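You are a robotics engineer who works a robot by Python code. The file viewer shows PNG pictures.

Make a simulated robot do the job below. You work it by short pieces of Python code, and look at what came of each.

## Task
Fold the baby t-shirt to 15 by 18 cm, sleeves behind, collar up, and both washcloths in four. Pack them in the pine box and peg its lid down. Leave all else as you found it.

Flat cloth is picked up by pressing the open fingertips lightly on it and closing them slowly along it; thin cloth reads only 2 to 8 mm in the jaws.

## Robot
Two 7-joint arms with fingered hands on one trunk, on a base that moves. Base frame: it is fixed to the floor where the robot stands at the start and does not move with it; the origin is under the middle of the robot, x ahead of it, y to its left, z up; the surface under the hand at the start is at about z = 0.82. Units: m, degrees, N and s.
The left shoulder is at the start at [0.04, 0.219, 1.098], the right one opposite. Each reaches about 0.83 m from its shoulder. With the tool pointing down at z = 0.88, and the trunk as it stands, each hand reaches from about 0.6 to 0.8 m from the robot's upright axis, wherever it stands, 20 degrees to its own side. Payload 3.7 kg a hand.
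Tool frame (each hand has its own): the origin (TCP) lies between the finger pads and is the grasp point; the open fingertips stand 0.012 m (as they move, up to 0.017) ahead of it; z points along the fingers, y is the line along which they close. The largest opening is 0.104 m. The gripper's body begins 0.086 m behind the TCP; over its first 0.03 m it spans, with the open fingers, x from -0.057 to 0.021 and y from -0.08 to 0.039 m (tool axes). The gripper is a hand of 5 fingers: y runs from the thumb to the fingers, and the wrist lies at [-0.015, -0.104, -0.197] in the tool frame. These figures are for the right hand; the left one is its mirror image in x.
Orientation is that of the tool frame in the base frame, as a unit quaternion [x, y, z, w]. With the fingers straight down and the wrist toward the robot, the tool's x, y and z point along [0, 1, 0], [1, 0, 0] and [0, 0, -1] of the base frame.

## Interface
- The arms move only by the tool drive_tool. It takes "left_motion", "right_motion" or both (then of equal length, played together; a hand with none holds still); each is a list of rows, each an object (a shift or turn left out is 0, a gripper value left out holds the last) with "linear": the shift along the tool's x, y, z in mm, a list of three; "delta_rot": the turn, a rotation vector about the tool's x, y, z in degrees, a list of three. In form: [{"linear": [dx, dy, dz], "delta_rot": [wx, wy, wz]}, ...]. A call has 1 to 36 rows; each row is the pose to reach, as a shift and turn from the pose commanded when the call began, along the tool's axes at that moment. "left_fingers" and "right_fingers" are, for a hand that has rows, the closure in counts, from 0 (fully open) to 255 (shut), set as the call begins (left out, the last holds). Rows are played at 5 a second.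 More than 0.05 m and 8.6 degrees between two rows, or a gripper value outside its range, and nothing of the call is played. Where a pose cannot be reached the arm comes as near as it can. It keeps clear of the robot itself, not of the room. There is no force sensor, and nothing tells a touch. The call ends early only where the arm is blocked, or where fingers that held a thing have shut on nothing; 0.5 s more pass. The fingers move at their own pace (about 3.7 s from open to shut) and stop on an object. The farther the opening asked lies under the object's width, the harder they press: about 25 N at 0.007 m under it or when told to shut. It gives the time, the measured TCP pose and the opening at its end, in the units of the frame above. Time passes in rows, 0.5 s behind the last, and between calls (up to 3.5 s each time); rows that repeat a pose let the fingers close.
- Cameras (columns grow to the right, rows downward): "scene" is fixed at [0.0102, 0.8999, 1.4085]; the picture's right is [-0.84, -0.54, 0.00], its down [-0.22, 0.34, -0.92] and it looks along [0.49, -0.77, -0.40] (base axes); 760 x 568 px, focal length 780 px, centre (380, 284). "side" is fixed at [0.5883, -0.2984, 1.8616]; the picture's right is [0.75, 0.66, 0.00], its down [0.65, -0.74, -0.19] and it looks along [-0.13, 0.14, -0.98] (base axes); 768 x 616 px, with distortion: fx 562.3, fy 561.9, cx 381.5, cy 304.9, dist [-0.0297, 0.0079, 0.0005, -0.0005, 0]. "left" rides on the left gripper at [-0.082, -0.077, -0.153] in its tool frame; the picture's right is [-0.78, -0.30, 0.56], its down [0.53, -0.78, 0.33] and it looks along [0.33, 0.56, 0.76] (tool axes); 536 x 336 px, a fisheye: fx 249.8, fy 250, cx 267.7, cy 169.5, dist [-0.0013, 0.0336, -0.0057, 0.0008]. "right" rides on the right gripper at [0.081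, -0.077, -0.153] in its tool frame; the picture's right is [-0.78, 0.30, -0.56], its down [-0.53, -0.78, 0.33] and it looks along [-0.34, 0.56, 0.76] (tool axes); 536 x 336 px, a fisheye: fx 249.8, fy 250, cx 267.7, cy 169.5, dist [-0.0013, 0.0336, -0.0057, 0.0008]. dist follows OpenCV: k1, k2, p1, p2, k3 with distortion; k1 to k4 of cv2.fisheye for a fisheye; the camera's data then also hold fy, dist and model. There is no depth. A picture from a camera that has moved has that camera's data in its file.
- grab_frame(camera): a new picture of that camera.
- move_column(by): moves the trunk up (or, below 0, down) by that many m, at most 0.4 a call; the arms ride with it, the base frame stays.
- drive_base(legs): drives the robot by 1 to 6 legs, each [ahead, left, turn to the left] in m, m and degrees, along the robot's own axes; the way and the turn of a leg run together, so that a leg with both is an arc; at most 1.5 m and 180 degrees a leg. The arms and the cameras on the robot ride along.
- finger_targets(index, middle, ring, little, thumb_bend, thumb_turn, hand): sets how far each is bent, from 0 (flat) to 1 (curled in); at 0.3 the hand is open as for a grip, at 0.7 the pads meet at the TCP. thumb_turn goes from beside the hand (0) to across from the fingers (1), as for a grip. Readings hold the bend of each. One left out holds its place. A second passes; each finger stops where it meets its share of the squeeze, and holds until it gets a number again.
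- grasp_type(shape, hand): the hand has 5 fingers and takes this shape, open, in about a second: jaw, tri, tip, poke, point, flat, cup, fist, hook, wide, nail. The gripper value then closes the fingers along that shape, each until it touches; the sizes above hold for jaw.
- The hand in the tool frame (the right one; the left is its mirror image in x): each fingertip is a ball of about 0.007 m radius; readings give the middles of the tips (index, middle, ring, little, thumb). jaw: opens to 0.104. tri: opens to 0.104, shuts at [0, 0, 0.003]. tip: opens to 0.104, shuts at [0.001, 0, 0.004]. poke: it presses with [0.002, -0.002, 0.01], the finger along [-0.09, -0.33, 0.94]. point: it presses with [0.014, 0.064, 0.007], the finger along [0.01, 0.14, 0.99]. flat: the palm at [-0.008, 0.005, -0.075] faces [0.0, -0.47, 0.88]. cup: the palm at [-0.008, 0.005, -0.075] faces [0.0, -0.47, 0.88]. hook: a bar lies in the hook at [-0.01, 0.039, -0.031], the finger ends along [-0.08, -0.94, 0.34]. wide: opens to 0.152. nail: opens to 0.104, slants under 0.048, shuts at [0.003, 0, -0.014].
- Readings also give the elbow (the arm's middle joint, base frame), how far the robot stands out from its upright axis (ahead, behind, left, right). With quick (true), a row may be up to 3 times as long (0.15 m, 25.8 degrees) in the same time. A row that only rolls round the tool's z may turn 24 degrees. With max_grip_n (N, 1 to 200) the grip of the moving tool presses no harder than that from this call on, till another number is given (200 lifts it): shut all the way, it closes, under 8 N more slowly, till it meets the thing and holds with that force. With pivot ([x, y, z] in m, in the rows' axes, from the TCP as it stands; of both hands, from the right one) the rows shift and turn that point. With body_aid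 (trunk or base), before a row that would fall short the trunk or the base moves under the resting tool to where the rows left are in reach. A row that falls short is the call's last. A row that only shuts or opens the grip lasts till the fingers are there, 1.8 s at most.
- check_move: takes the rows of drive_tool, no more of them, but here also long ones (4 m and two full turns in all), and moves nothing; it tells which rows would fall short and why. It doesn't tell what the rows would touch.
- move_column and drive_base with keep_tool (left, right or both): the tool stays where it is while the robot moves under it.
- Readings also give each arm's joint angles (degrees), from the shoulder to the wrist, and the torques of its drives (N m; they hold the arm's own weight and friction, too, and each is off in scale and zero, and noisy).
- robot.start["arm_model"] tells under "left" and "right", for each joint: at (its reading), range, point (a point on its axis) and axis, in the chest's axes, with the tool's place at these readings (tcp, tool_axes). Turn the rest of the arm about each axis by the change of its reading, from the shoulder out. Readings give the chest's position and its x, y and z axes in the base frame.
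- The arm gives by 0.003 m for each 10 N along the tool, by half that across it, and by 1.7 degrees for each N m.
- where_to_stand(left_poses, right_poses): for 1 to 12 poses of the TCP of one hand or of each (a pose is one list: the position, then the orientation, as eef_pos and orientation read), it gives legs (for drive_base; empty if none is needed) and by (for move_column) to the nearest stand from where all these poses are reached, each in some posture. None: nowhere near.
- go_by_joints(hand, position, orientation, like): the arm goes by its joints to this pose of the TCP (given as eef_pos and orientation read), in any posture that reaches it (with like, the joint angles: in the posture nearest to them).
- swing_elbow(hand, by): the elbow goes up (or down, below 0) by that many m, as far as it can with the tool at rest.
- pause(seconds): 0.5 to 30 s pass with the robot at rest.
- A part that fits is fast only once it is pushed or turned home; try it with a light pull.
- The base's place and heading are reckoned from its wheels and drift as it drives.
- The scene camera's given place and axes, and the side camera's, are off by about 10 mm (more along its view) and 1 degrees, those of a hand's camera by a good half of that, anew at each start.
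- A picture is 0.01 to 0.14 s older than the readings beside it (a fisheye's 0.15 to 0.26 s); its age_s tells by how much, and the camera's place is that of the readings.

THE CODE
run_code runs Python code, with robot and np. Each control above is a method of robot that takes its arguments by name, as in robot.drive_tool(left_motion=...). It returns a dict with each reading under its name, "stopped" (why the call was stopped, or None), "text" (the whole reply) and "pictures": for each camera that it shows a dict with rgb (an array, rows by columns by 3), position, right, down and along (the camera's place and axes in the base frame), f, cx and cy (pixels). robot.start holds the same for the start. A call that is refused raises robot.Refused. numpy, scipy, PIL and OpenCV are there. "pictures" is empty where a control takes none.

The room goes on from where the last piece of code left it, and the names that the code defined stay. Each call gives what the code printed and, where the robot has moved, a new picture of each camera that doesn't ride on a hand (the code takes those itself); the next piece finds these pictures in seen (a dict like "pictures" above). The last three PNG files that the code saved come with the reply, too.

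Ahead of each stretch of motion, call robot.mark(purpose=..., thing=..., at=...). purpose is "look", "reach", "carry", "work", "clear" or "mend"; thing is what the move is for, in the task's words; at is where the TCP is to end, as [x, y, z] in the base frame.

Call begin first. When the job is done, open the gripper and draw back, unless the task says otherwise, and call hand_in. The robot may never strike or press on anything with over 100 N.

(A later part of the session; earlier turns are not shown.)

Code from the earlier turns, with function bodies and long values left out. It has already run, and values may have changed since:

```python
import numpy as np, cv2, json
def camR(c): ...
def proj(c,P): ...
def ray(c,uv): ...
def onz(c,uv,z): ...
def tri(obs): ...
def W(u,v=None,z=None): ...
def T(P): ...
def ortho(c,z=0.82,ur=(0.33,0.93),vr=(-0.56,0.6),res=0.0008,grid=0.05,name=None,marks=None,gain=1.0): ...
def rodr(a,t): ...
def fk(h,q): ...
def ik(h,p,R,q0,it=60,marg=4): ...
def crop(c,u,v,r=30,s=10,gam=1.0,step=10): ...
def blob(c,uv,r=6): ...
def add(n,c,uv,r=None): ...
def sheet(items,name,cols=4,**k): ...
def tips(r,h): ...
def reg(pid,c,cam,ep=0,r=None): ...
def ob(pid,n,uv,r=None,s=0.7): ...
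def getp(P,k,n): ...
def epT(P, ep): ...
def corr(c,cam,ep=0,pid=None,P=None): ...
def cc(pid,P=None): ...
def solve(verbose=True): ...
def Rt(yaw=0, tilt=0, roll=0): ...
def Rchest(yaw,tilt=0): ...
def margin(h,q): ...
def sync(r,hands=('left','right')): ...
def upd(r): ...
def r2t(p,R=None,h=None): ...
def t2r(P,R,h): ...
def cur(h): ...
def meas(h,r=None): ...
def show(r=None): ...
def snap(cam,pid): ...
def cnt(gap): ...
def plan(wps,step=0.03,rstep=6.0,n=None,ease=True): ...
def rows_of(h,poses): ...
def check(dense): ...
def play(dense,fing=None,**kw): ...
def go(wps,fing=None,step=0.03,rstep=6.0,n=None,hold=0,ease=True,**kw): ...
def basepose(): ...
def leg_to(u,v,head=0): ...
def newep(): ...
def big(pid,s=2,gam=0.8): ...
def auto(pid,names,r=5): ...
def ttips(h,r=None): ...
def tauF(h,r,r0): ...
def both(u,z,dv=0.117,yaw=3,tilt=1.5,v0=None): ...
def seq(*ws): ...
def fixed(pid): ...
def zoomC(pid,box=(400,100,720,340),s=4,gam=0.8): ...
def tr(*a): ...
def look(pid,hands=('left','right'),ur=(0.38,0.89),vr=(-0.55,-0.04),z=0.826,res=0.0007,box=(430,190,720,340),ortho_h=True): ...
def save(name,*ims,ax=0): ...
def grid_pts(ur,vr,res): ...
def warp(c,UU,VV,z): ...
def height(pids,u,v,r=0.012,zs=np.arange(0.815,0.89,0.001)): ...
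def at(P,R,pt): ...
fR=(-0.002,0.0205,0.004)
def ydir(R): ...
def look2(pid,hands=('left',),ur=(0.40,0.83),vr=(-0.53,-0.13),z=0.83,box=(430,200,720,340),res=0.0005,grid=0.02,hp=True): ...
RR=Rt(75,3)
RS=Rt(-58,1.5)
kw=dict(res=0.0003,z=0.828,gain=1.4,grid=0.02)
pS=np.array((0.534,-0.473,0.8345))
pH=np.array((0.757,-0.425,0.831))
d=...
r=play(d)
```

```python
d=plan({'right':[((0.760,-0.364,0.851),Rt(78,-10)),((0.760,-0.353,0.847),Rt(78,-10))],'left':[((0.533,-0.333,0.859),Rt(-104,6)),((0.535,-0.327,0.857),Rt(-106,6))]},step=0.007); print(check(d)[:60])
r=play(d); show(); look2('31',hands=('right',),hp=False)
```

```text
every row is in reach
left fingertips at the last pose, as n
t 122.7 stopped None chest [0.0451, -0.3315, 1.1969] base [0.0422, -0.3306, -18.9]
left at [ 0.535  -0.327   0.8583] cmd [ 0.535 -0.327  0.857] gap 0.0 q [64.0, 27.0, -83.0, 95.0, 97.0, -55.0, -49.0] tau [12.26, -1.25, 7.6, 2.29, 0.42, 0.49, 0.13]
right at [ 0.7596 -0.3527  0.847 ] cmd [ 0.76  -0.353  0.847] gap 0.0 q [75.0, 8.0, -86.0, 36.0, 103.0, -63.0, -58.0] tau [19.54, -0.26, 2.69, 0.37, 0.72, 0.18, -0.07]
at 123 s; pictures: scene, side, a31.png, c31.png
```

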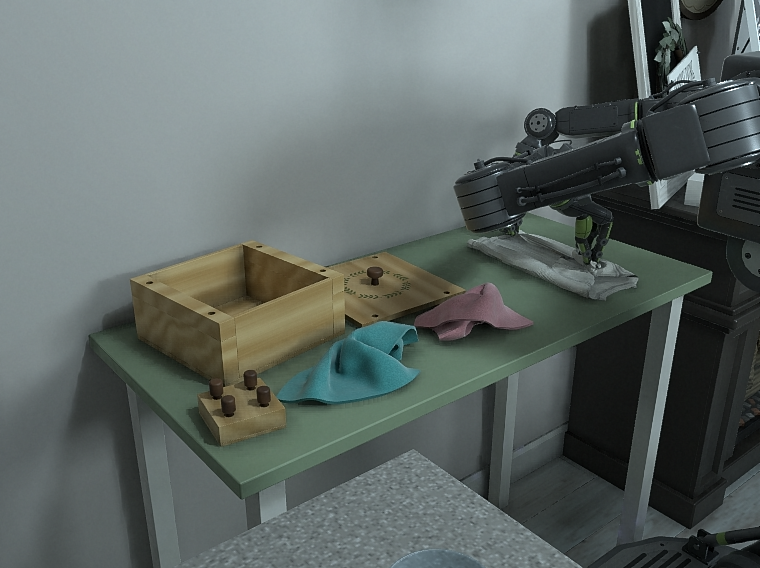

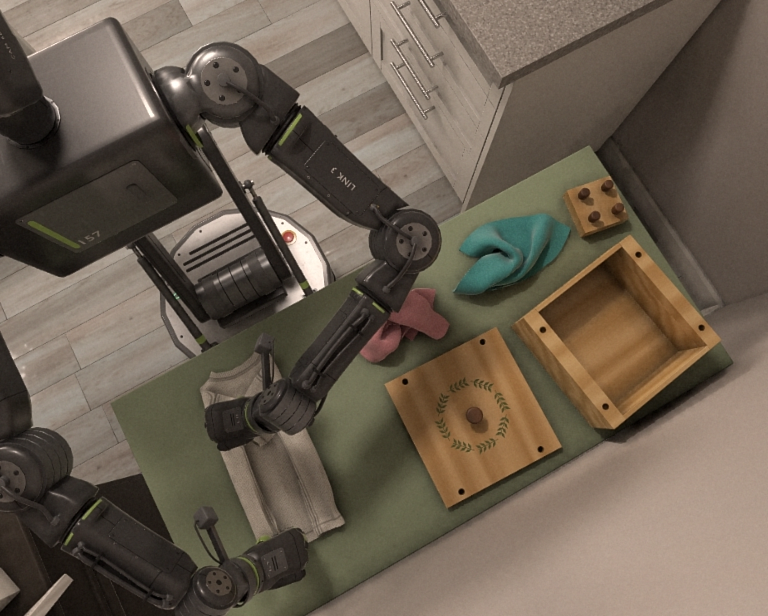

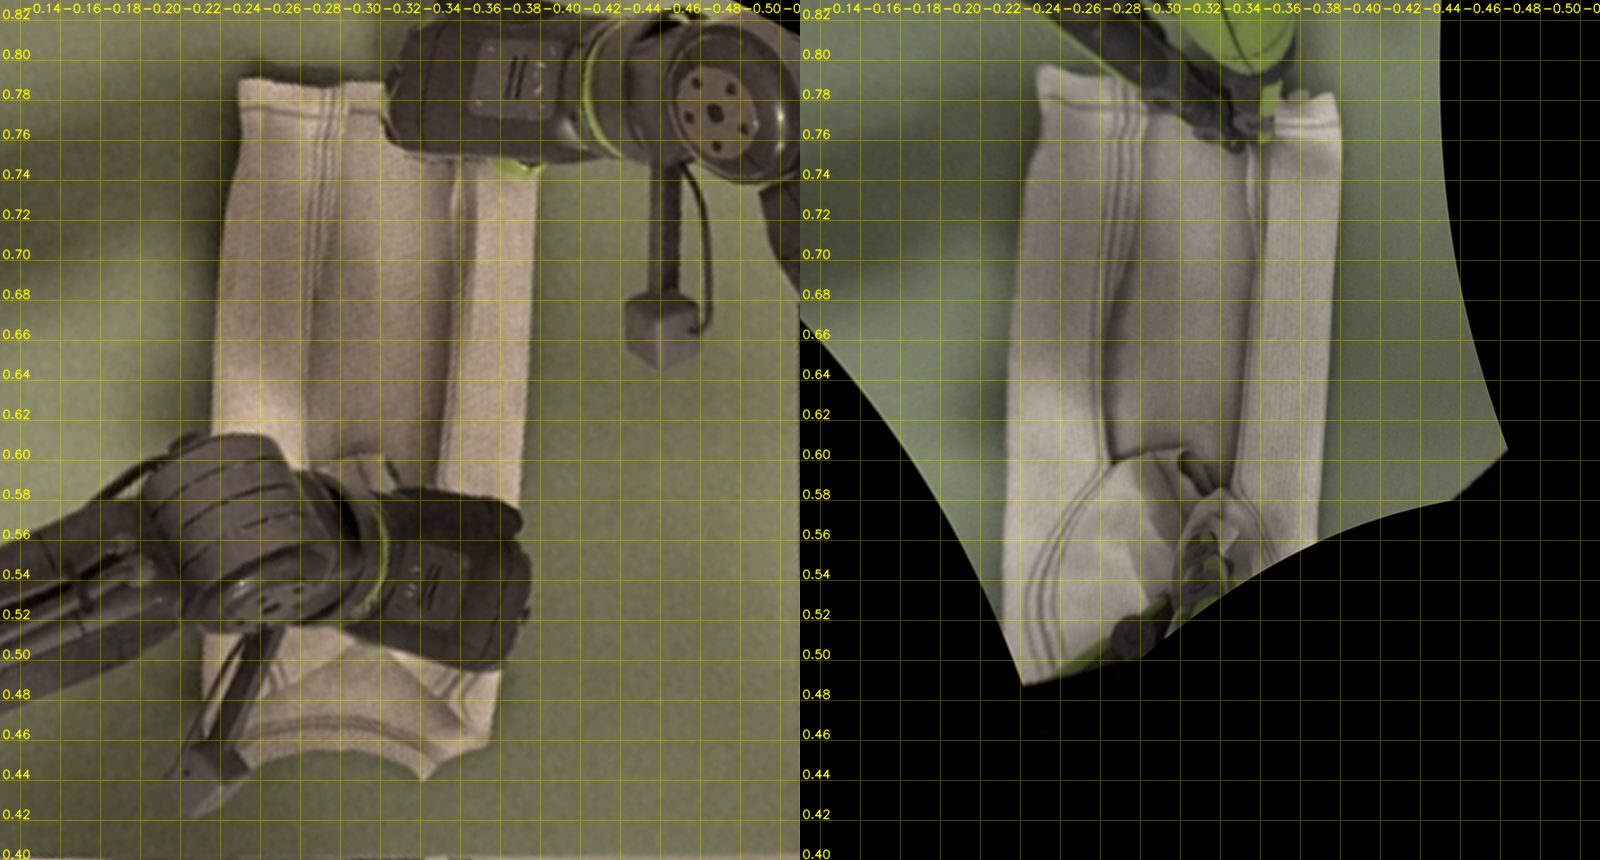

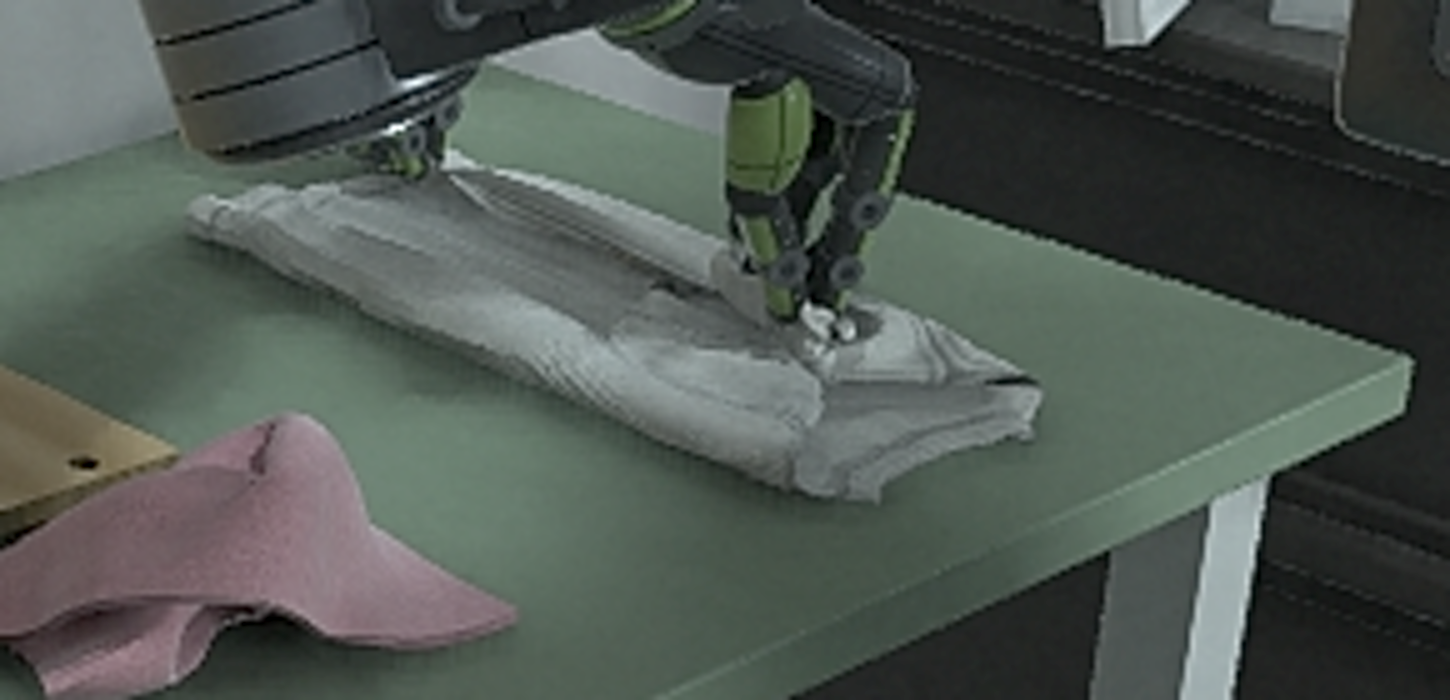

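```python
robot.mark(purpose='clear',thing='baby t-shirt right side fold',at=W(0.5,-0.24,0.9).tolist())
r=go({'right':[((0.761,-0.342,0.846),Rt(76,-2))],'left':[((0.536,-0.316,0.855),Rt(-102,0))]},n=5,fing={'right':cnt(0.028),'left':cnt(0.03)},ease=False)
d=plan({'right':[((0.760,-0.328,0.8455),Rt(72,3)),((0.758,-0.308,0.8465),Rt(68,4)),((0.745,-0.31,0.895),Rt(65,0)),((0.64,-0.40,0.92),Rt(50,0))],'left':[((0.538,-0.298,0.853),Rt(-98,-3)),((0.541,-0.262,0.854),Rt(-96,-3)),((0.54,-0.235,0.90),Rt(-85,0)),((0.51,-0.20,0.92),Rt(-55,0))]},step=0.014,rstep=5); print(check(d)[:60])
r=play(d); show(); look2('32',hands=('left','right'),box=None)
```

```text
every row is in reach
left fingertips at the last pose, as n
t 128.9 stopped None chest [0.0438, -0.3311, 1.1979] base [0.0422, -0.3306, -18.9]
left at [ 0.5099 -0.2003  0.9204] cmd [ 0.51 -0.2   0.92] gap 0.0299 q [66.0, 55.0, -81.0, 132.0, 58.0, -57.0, 25.0] tau [9.39, 0.3, 6.82, 1.8, -0.32, 0.63, 0.12]
right at [ 0.6383 -0.3996  0.9204] cmd [ 0.64 -0.4   0.92] gap 0.0297 q [84.0, 46.0, -97.0, 105.0, 74.0, -44.0, 14.0] tau [14.75, -0.42, 5.48, -0.56, 0.23, 0.54, -0.04]
at 129 s; pictures: scene, side, h32.png
```

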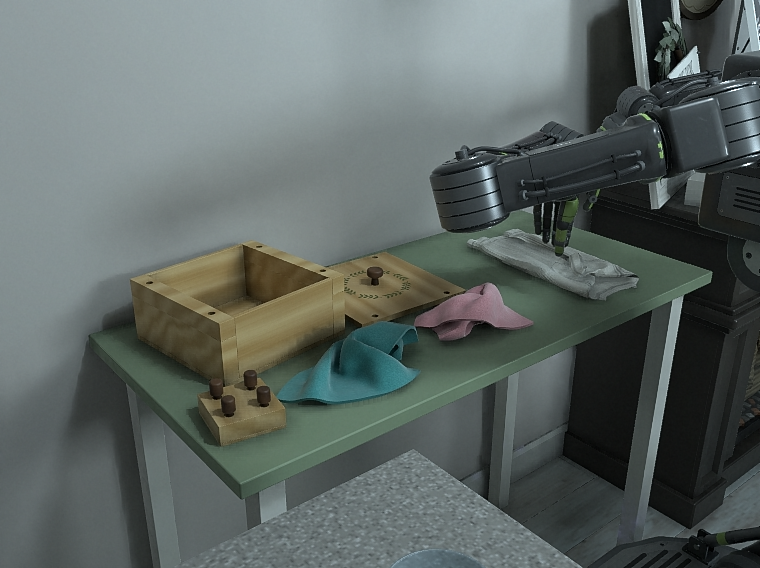

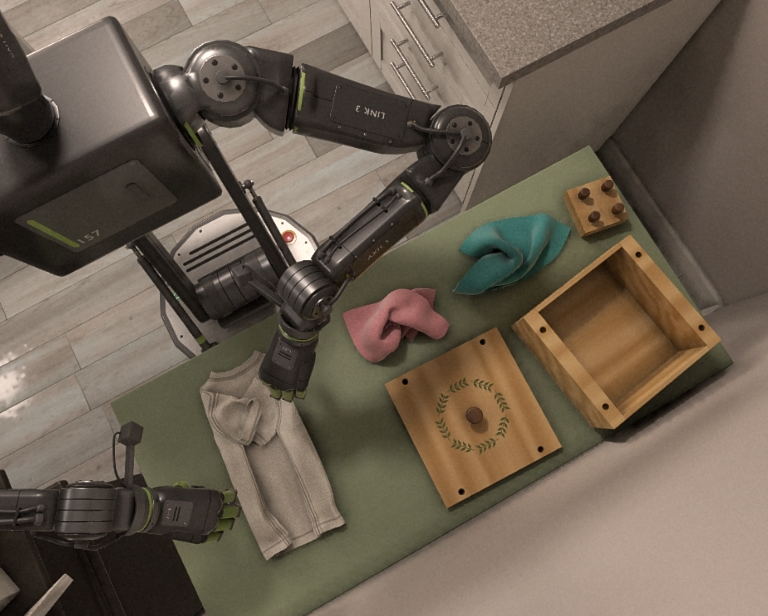

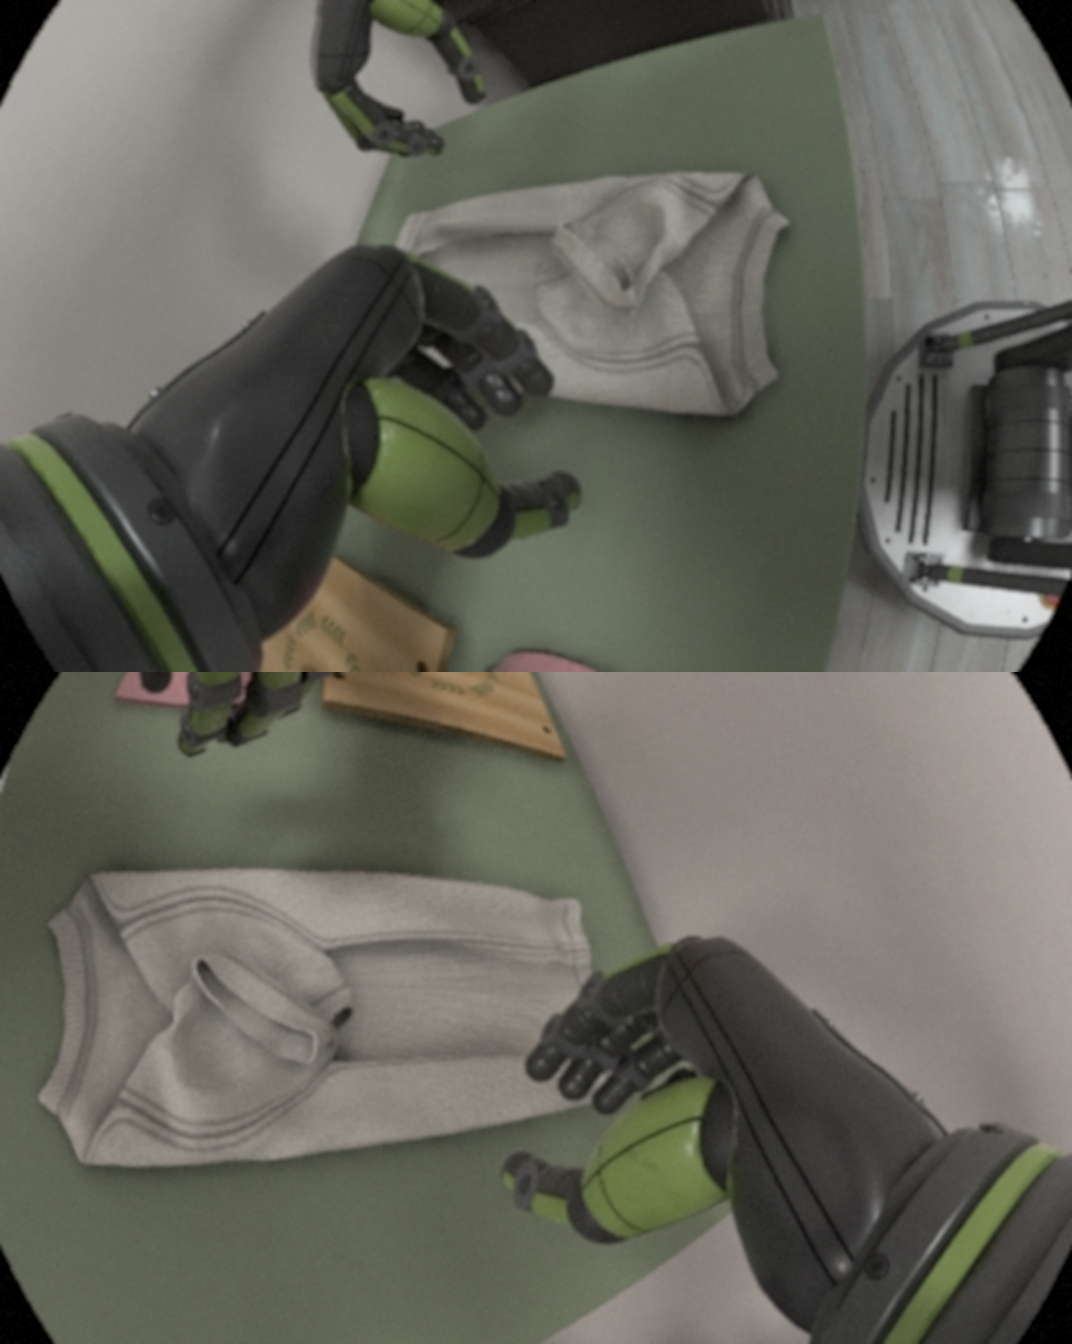

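View /workdir/runs/start0/a32.png

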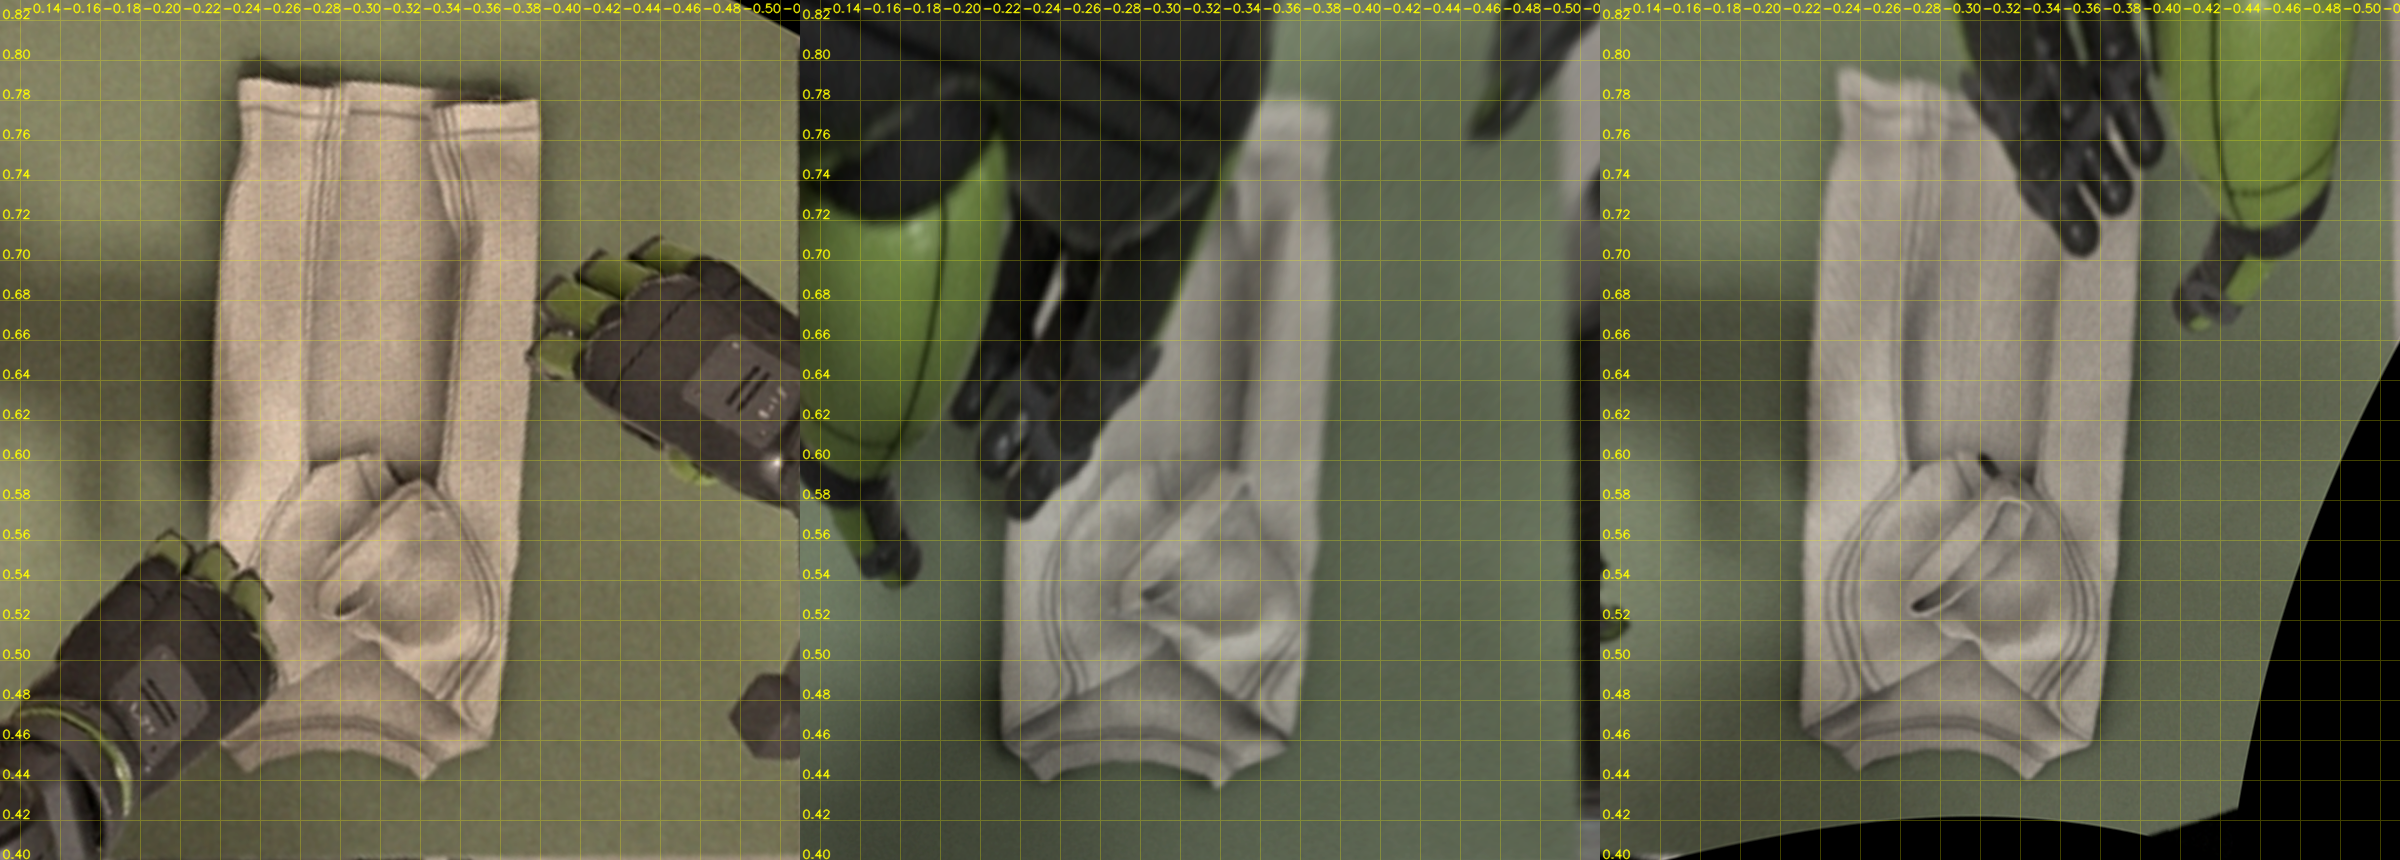

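```python
save('c.png',zoomC('32',(460,215,650,310),8))
for u,v in [(0.48,-0.255),(0.48,-0.355),(0.53,-0.24),(0.53,-0.37),(0.54,-0.29),(0.57,-0.32),(0.465,-0.3),(0.6,-0.28),(0.6,-0.35),(0.7,-0.285),(0.7,-0.355)]:
    print(u,v,height(['L32','R32'],u,v,r=0.012),height(['S32','R32'],u,v,r=0.012))
```

```text
0.48 -0.255 (np.float64(0.836), 0.88) (np.float64(0.867), 0.57)
0.48 -0.355 (np.float64(0.832), 0.64) (np.float64(0.835), 0.92)
0.53 -0.24 (np.float64(0.832), 0.89) (np.float64(0.851), 0.47)
0.53 -0.37 (np.float64(0.853), 0.24) (np.float64(0.838), 0.88)
0.54 -0.29 (np.float64(0.84), 0.63) (np.float64(0.842), 0.7)
0.57 -0.32 (np.float64(0.848), 0.58) (np.float64(0.886), 0.65)
0.465 -0.3 (np.float64(0.819), 0.98) (np.float64(0.823), 0.98)
0.6 -0.28 (np.float64(0.878), 0.86) (np.float64(0.83), 0.93)
0.6 -0.35 (np.float64(0.879), 0.79) (np.float64(0.832), 0.95)
0.7 -0.285 (np.float64(0.878), 0.19) (np.float64(0.827), 0.74)
0.7 -0.355 (np.float64(0.878), 0.87) (np.float64(0.829), 0.39)
at 129 s; pictures: c.png
```

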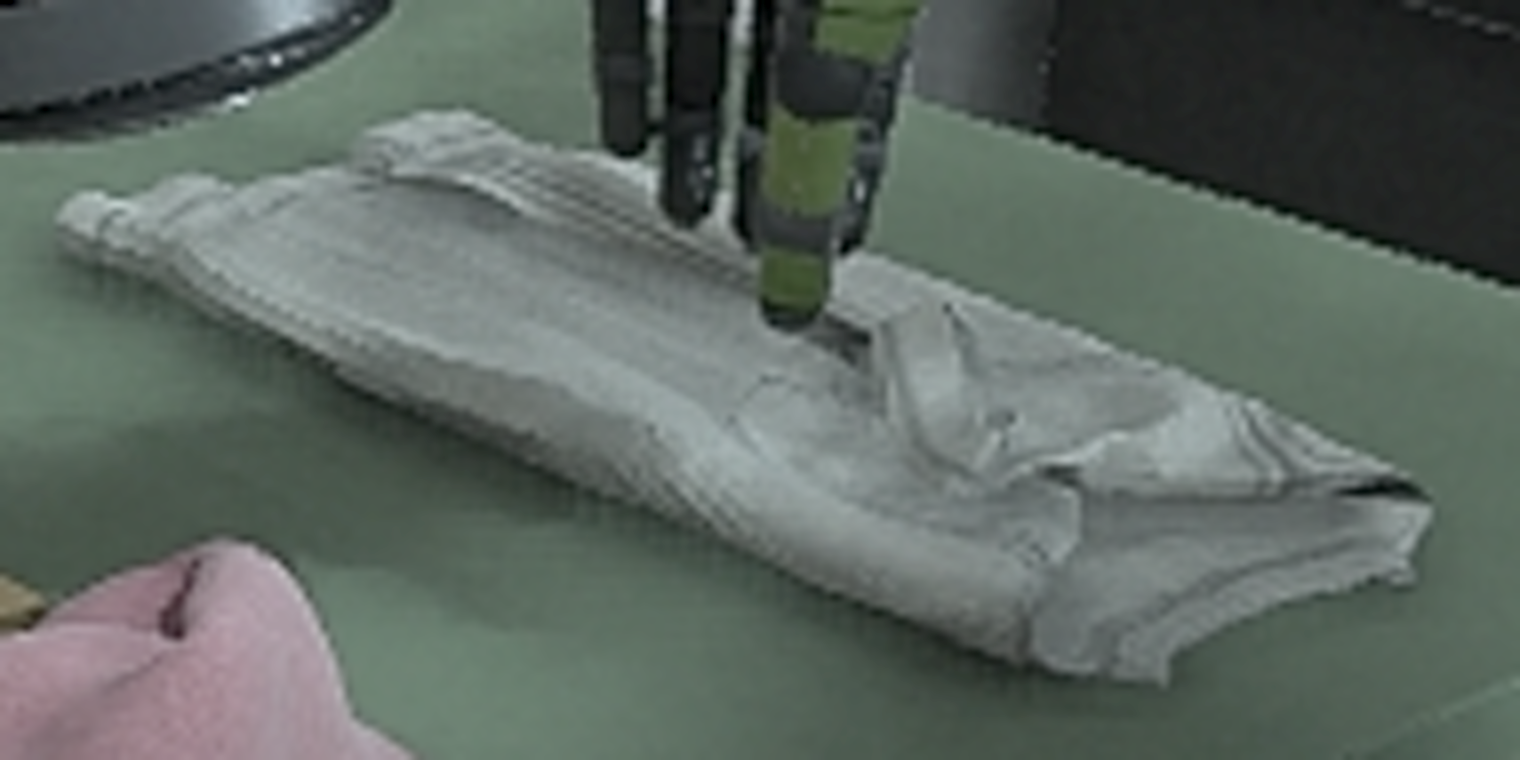

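```python
robot.mark(purpose='reach',thing='baby t-shirt shoulders',at=W(0.464,-0.246,0.836).tolist())
RL=Rt(-35,2,-7); RR=Rt(35,2,7)
pL=np.array((0.465,-0.245,0.857)); pR=np.array((0.463,-0.360,0.857))
d=plan({'left':[((0.47,-0.225,0.90),Rt(-40,0,-5)),(pL+[0,0,0.015],RL),(pL,RL)],'right':[((0.50,-0.385,0.905),Rt(38,0,5)),(pR+[0,0,0.015],RR),(pR,RR)]},step=0.024); print(check(d)[:300])
fin={'left':[((0.62,-0.255,0.96),Rt(-37,-5,-7)),((0.775,-0.266,0.865),Rt(-40,-15,-7))],'right':[((0.61,-0.37,0.96),Rt(33,-5,7)),((0.762,-0.381,0.865),Rt(30,-15,7))]}
print(check({h:d[h]+fin[h] for h in d})[:600])
```

```text
every row is in reach
left fingertips at the last pose, as now bent (base frame): [[0.364, -0.412, 0.857], [0.377, -0.402, 0.855], [0.391, -0.392, 0.856], [0.405, -0.384, 0.867], [0.342, -0.372, 0.855]]
right fingertips at the last pose, as now bent (base frame): [[0.335, -0.485, 0.853], [0.341, -0.
every row is in reach
left fingertips at the last pose, as now bent (base frame): [[0.647, -0.532, 0.859], [0.661, -0.523, 0.857], [0.676, -0.514, 0.858], [0.692, -0.511, 0.868], [0.63, -0.492, 0.871]]
right fingertips at the last pose, as now bent (base frame): [[0.61, -0.604, 0.855], [0.614, -0.621, 0.852], [0.618, -0.638, 0.854], [0.625, -0.652, 0.864], [0.571, -0.618, 0.866]]
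at 129 s; pictures: scene, side
```

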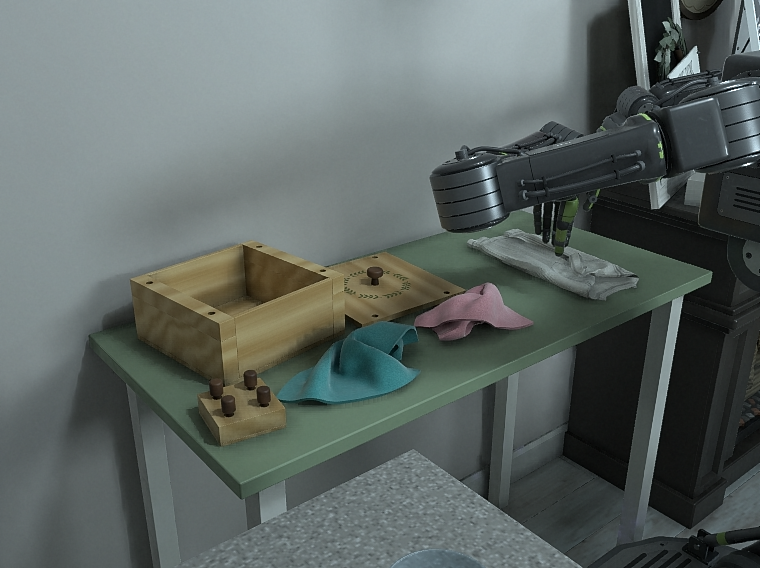

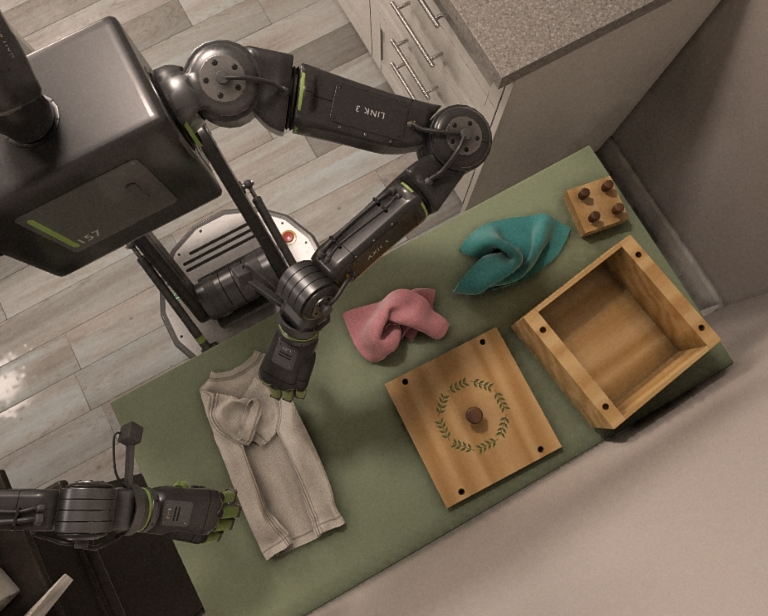

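```python
r=play(d); show(); rfree=r
snap('right','R33'); snap('left','L33'); fixed('33')
kw=dict(res=0.0003,z=0.828,gain=1.4,grid=0.02,ur=(0.40,0.56),vr=(-0.41,-0.20),marks=np.vstack([ttips('left'),ttips('right')]))
save('a1.png',ortho(cc('L33'),**kw),ortho(cc('R33'),**kw),ortho(cc('R32'),**kw),ax=1); save('h1.png',big('L33'),big('R33'))
```

```text
t 132.3 stopped None chest [0.0429, -0.331, 1.1973] base [0.0422, -0.3306, -18.9]
left at [ 0.4639 -0.2457  0.8577] cmd [ 0.465 -0.245  0.857] gap 0.0299 q [50.0, 46.0, -85.0, 136.0, 24.0, -65.0, 61.0] tau [8.14, 1.05, 5.77, 3.74, -0.58, 0.5, 0.15]
right at [ 0.4628 -0.36    0.8573] cmd [ 0.463 -0.36   0.857] gap 0.0297 q [62.0, 50.0, -100.0, 137.0, 22.0, -58.0, 69.0] tau [9.94, 1.1, 3.59, 2.22, -0.28, 0.35, -0.11]
at 132 s; pictures: scene, side, h1.png
```

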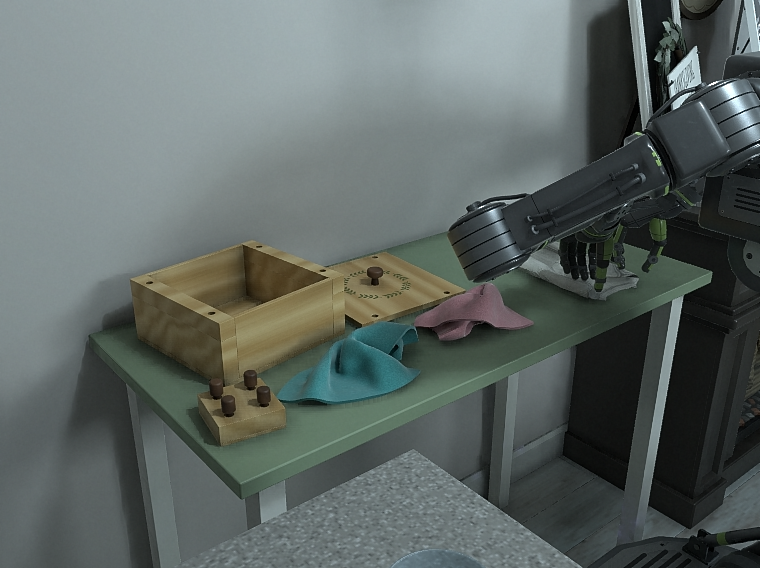

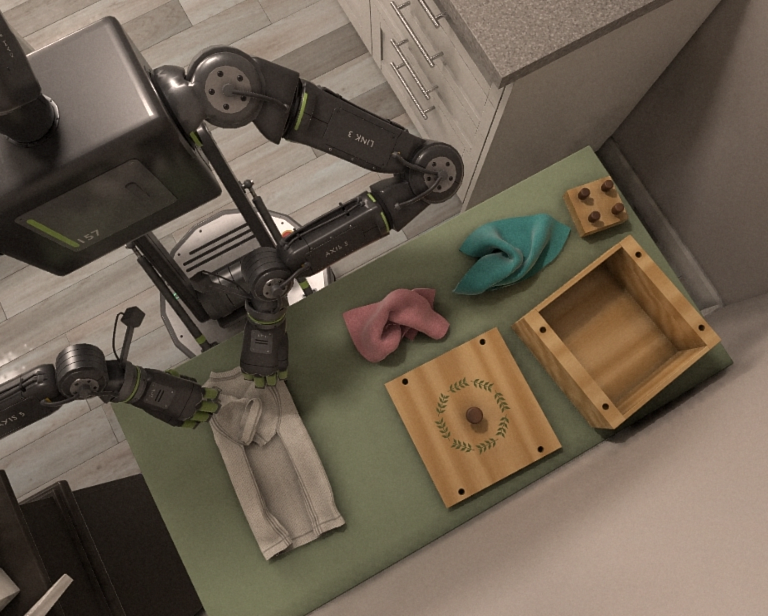

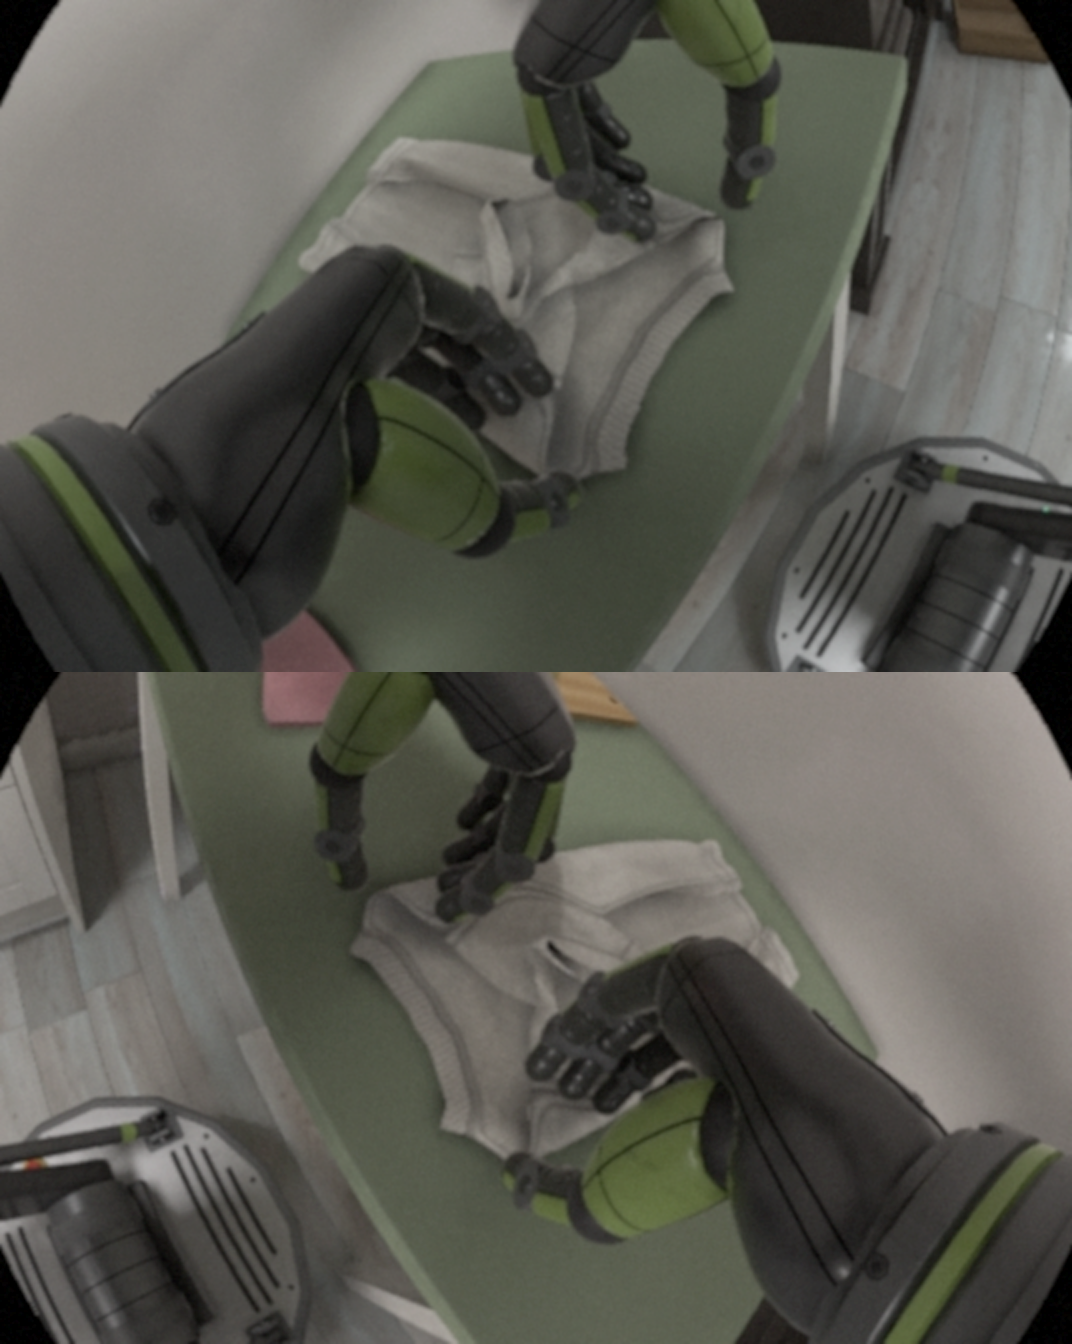

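View /workdir/runs/start0/a1.png

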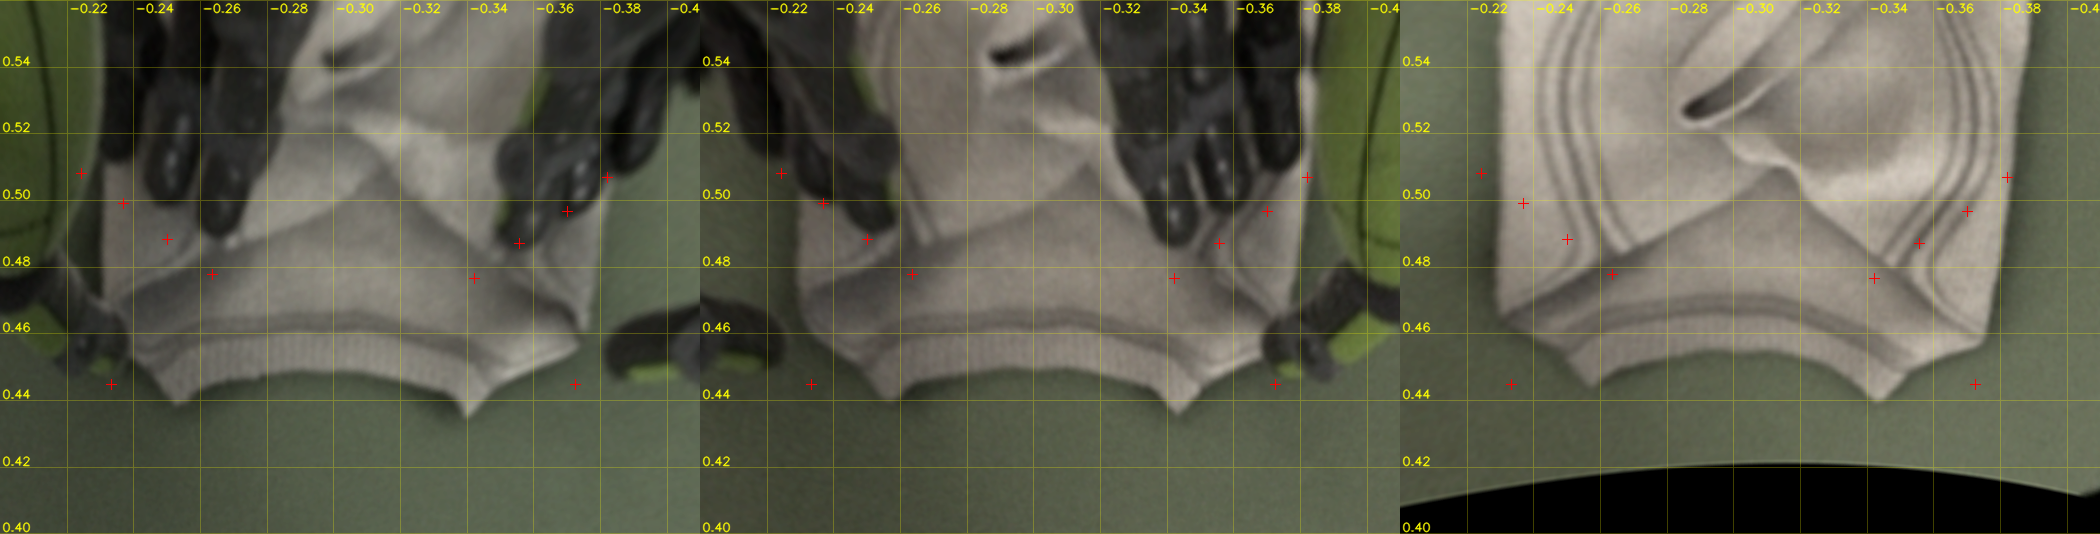

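```python
RL=Rt(-35,5,-7); RR=Rt(35,5,7)
pL=np.array((0.470,-0.245,0.8345)); pR=np.array((0.467,-0.359,0.832))
d=plan({'left':[(pL,RL)],'right':[(pR,RR)]},n=5); print(check(d)[:200]); r=play(d); show()
for h in('left','right'): print(ttips(h))
r=go({'right':[(pR+0.007*ydir(RR)+[0,0,0.0003],RR)],'left':[(pL+0.007*ydir(RL)+[0,0,0.0003],RL)]},n=4,hold=3,fing={'left':255,'right':255}); show()
for h in('left','right'): print(ttips(h),r[h+'_bend'])
snap('right','R34'); snap('left','L34'); save('h1.png',big('L34'),big('R34'))
```

```text
every row is in reach
left fingertips at the last pose, as now bent (base frame): [[0.368, -0.414, 0.835], [0.382, -0.404, 0.833], [0.397, -0.395, 0.834], [0.409, -0.386, 0.846], [0.347, -0.374, 0.832
t 133.8 stopped None chest [0.0421, -0.3307, 1.1973] base [0.0422, -0.3306, -18.9]
left at [ 0.4689 -0.2456  0.8361] cmd [ 0.47   -0.245   0.8345] gap 0.0299 q [45.0, 47.0, -86.0, 134.0, 17.0, -60.0, 61.0] tau [7.04, 2.01, 5.25, 3.67, -0.64, 0.46, 0.17]
right at [ 0.466  -0.3584  0.8344] cmd [ 0.467 -0.359  0.832] gap 0.0301 q [57.0, 51.0, -100.0, 134.0, 13.0, -54.0, 70.0] tau [8.55, 1.54, 2.75, 1.02, -0.16, 0.06, -0.16]
[[ 0.483  -0.2633  0.8356]
 [ 0.4935 -0.25    0.8331]
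 [ 0.5029 -0.2367  0.8342]
 [ 0.5127 -0.2239  0.8449]
 [ 0.4501 -0.2333  0.8314]]
[[ 0.4799 -0.3407  0.8331]
 [ 0.49   -0.3555  0.8317]
 [ 0.4998 -0.3686  0.8336]
 [ 0.5095 -0.381   0.8439]
 [ 0.4478 -0.3708  0.8292]]
t 135.7 stopped None chest [0.0424, -0.3306, 1.1972] base [0.0422, -0.3305, -18.9]
left at [ 0.4756 -0.2505  0.8375] cmd [ 0.4757 -0.249   0.8348] gap 0.0 q [46.0, 46.0, -86.0, 133.0, 18.0, -60.0, 61.0] tau [6.3, 1.98, 4.17, 2.66, -0.24, -0.1, 0.07]
right at [ 0.4732 -0.354   0.8352] cmd [ 0.4727 -0.355   0.8323] gap 0.0 q [57.0, 50.0, -99.0, 133.0, 14.0, -54.0, 70.0] tau [7.0, 2.47, 1.51, 1.33, 0.28, -0.05, -0.09]
[[ 0.4735 -0.2579  0.8342]
 [ 0.4858 -0.2449  0.8313]
 [ 0.4916 -0.2279  0.8337]
 [ 0.501  -0.2149  0.8448]
 [ 0.4713 -0.2478  0.8333]] [0.7, 0.7, 0.72, 0.72, 0.7, 1.0]
[[ 0.4715 -0.3453  0.8324]
 [ 0.4827 -0.3601  0.8309]
 [ 0.4902 -0.3763  0.8317]
 [ 0.5002 -0.3895  0.8426]
 [ 0.4659 -0.3586  0.8309]] [0.69, 0.71, 0.72, 0.72, 0.7, 1.0]
at 136 s; pictures: scene, side, h1.png
```

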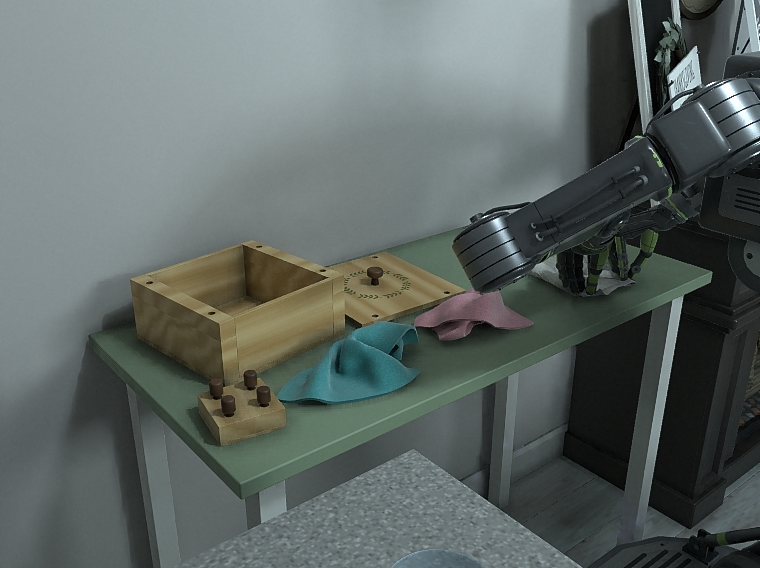

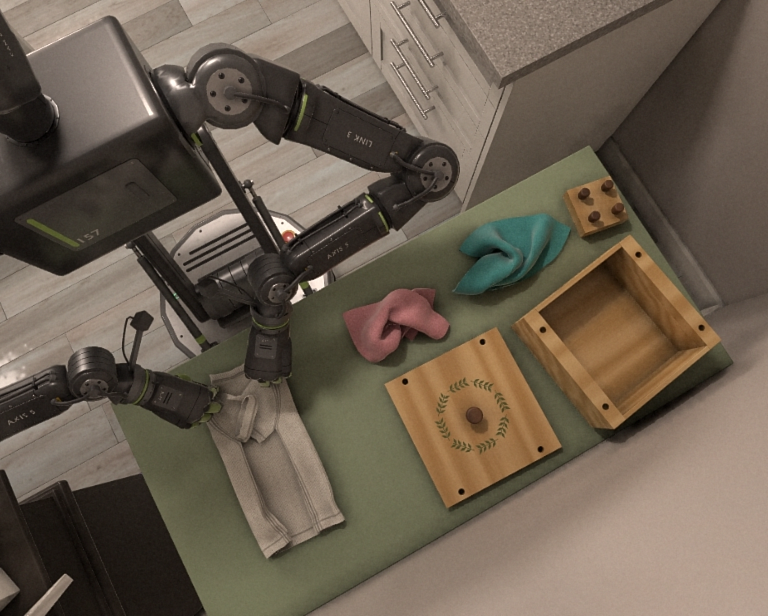

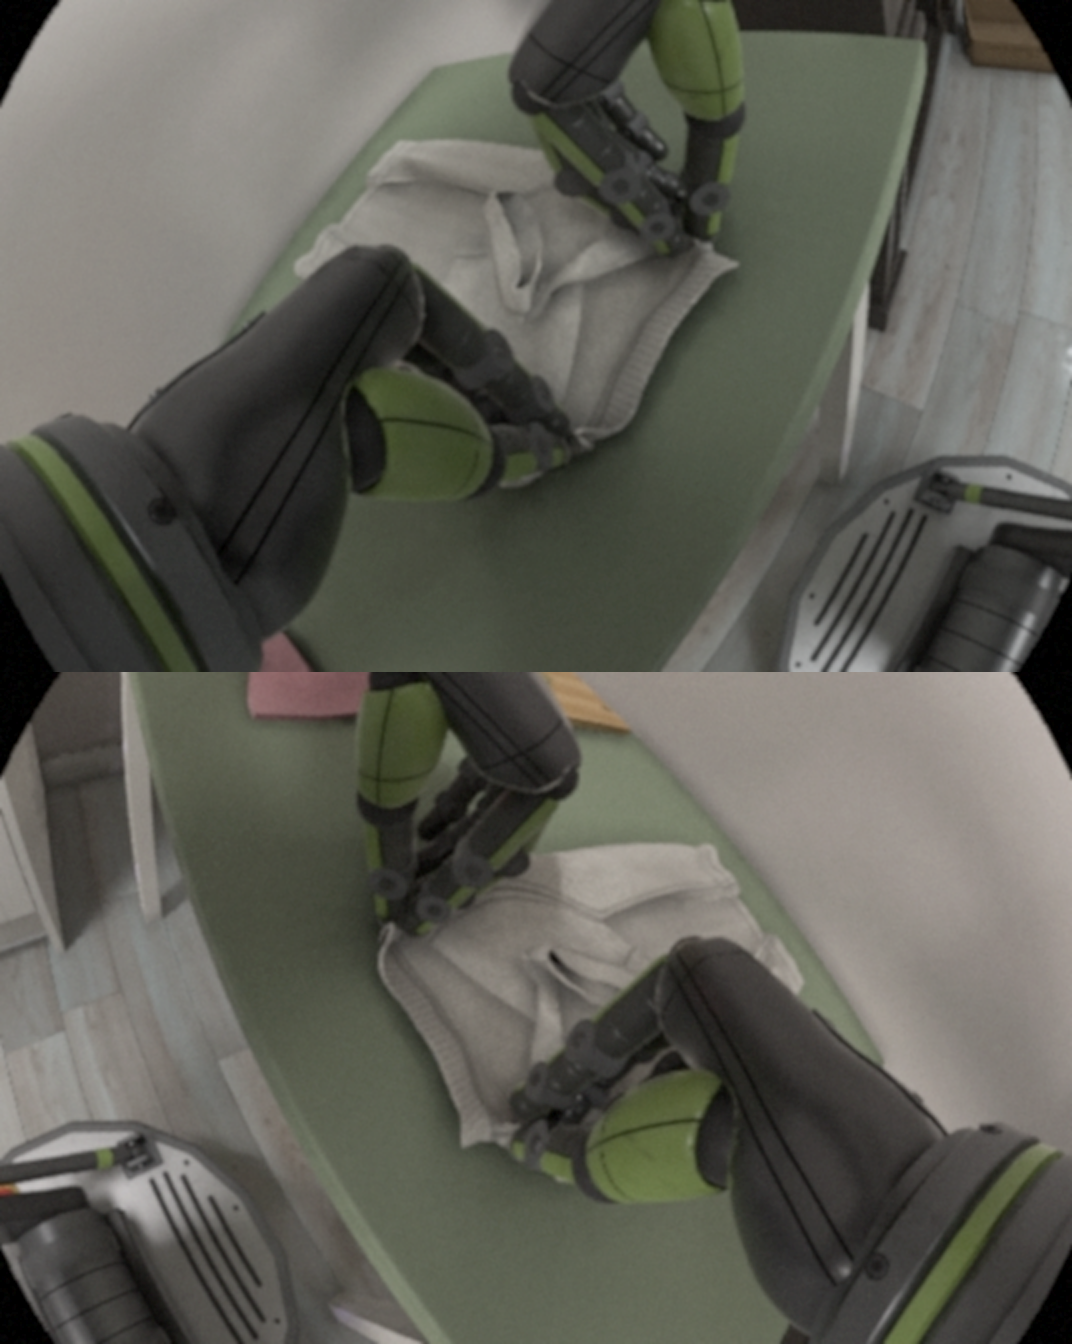

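```python
robot.mark(purpose='work',thing='baby t-shirt cross fold',at=W(0.775,-0.27,0.865).tolist())
def hf(u,z,tilt,f,hw=0.055):
    c=-0.302-0.022*f; s=0.0015+0.0055*f
    return {'left':((u+s,c+hw,z+0.0015),Rt(-35-4*f,tilt,-7)),'right':((u-s,c-hw,z-0.001),Rt(35-4*f,tilt,7))}
r=go(seq(hf(0.476,0.855,4,0,0.054),hf(0.495,0.895,2,0.07)),step=0.012); show()
look2('35',hands=('left','right'))
```

```text
t 138.0 stopped None chest [0.0432, -0.3312, 1.1981] base [0.0422, -0.3306, -18.9]
left at [ 0.4967 -0.2489  0.8972] cmd [ 0.4969 -0.2485  0.8965] gap 0.0 q [57.0, 45.0, -81.0, 135.0, 35.0, -66.0, 58.0] tau [9.74, 0.11, 6.56, 2.48, -0.54, 0.44, 0.16]
right at [ 0.493  -0.3582  0.8944] cmd [ 0.4931 -0.3585  0.894 ] gap 0.0 q [70.0, 50.0, -96.0, 136.0, 34.0, -58.0, 66.0] tau [10.61, 0.55, 4.14, 1.65, -0.39, 0.34, -0.02]
at 138 s; pictures: scene, side, c35.png, h35.png
```

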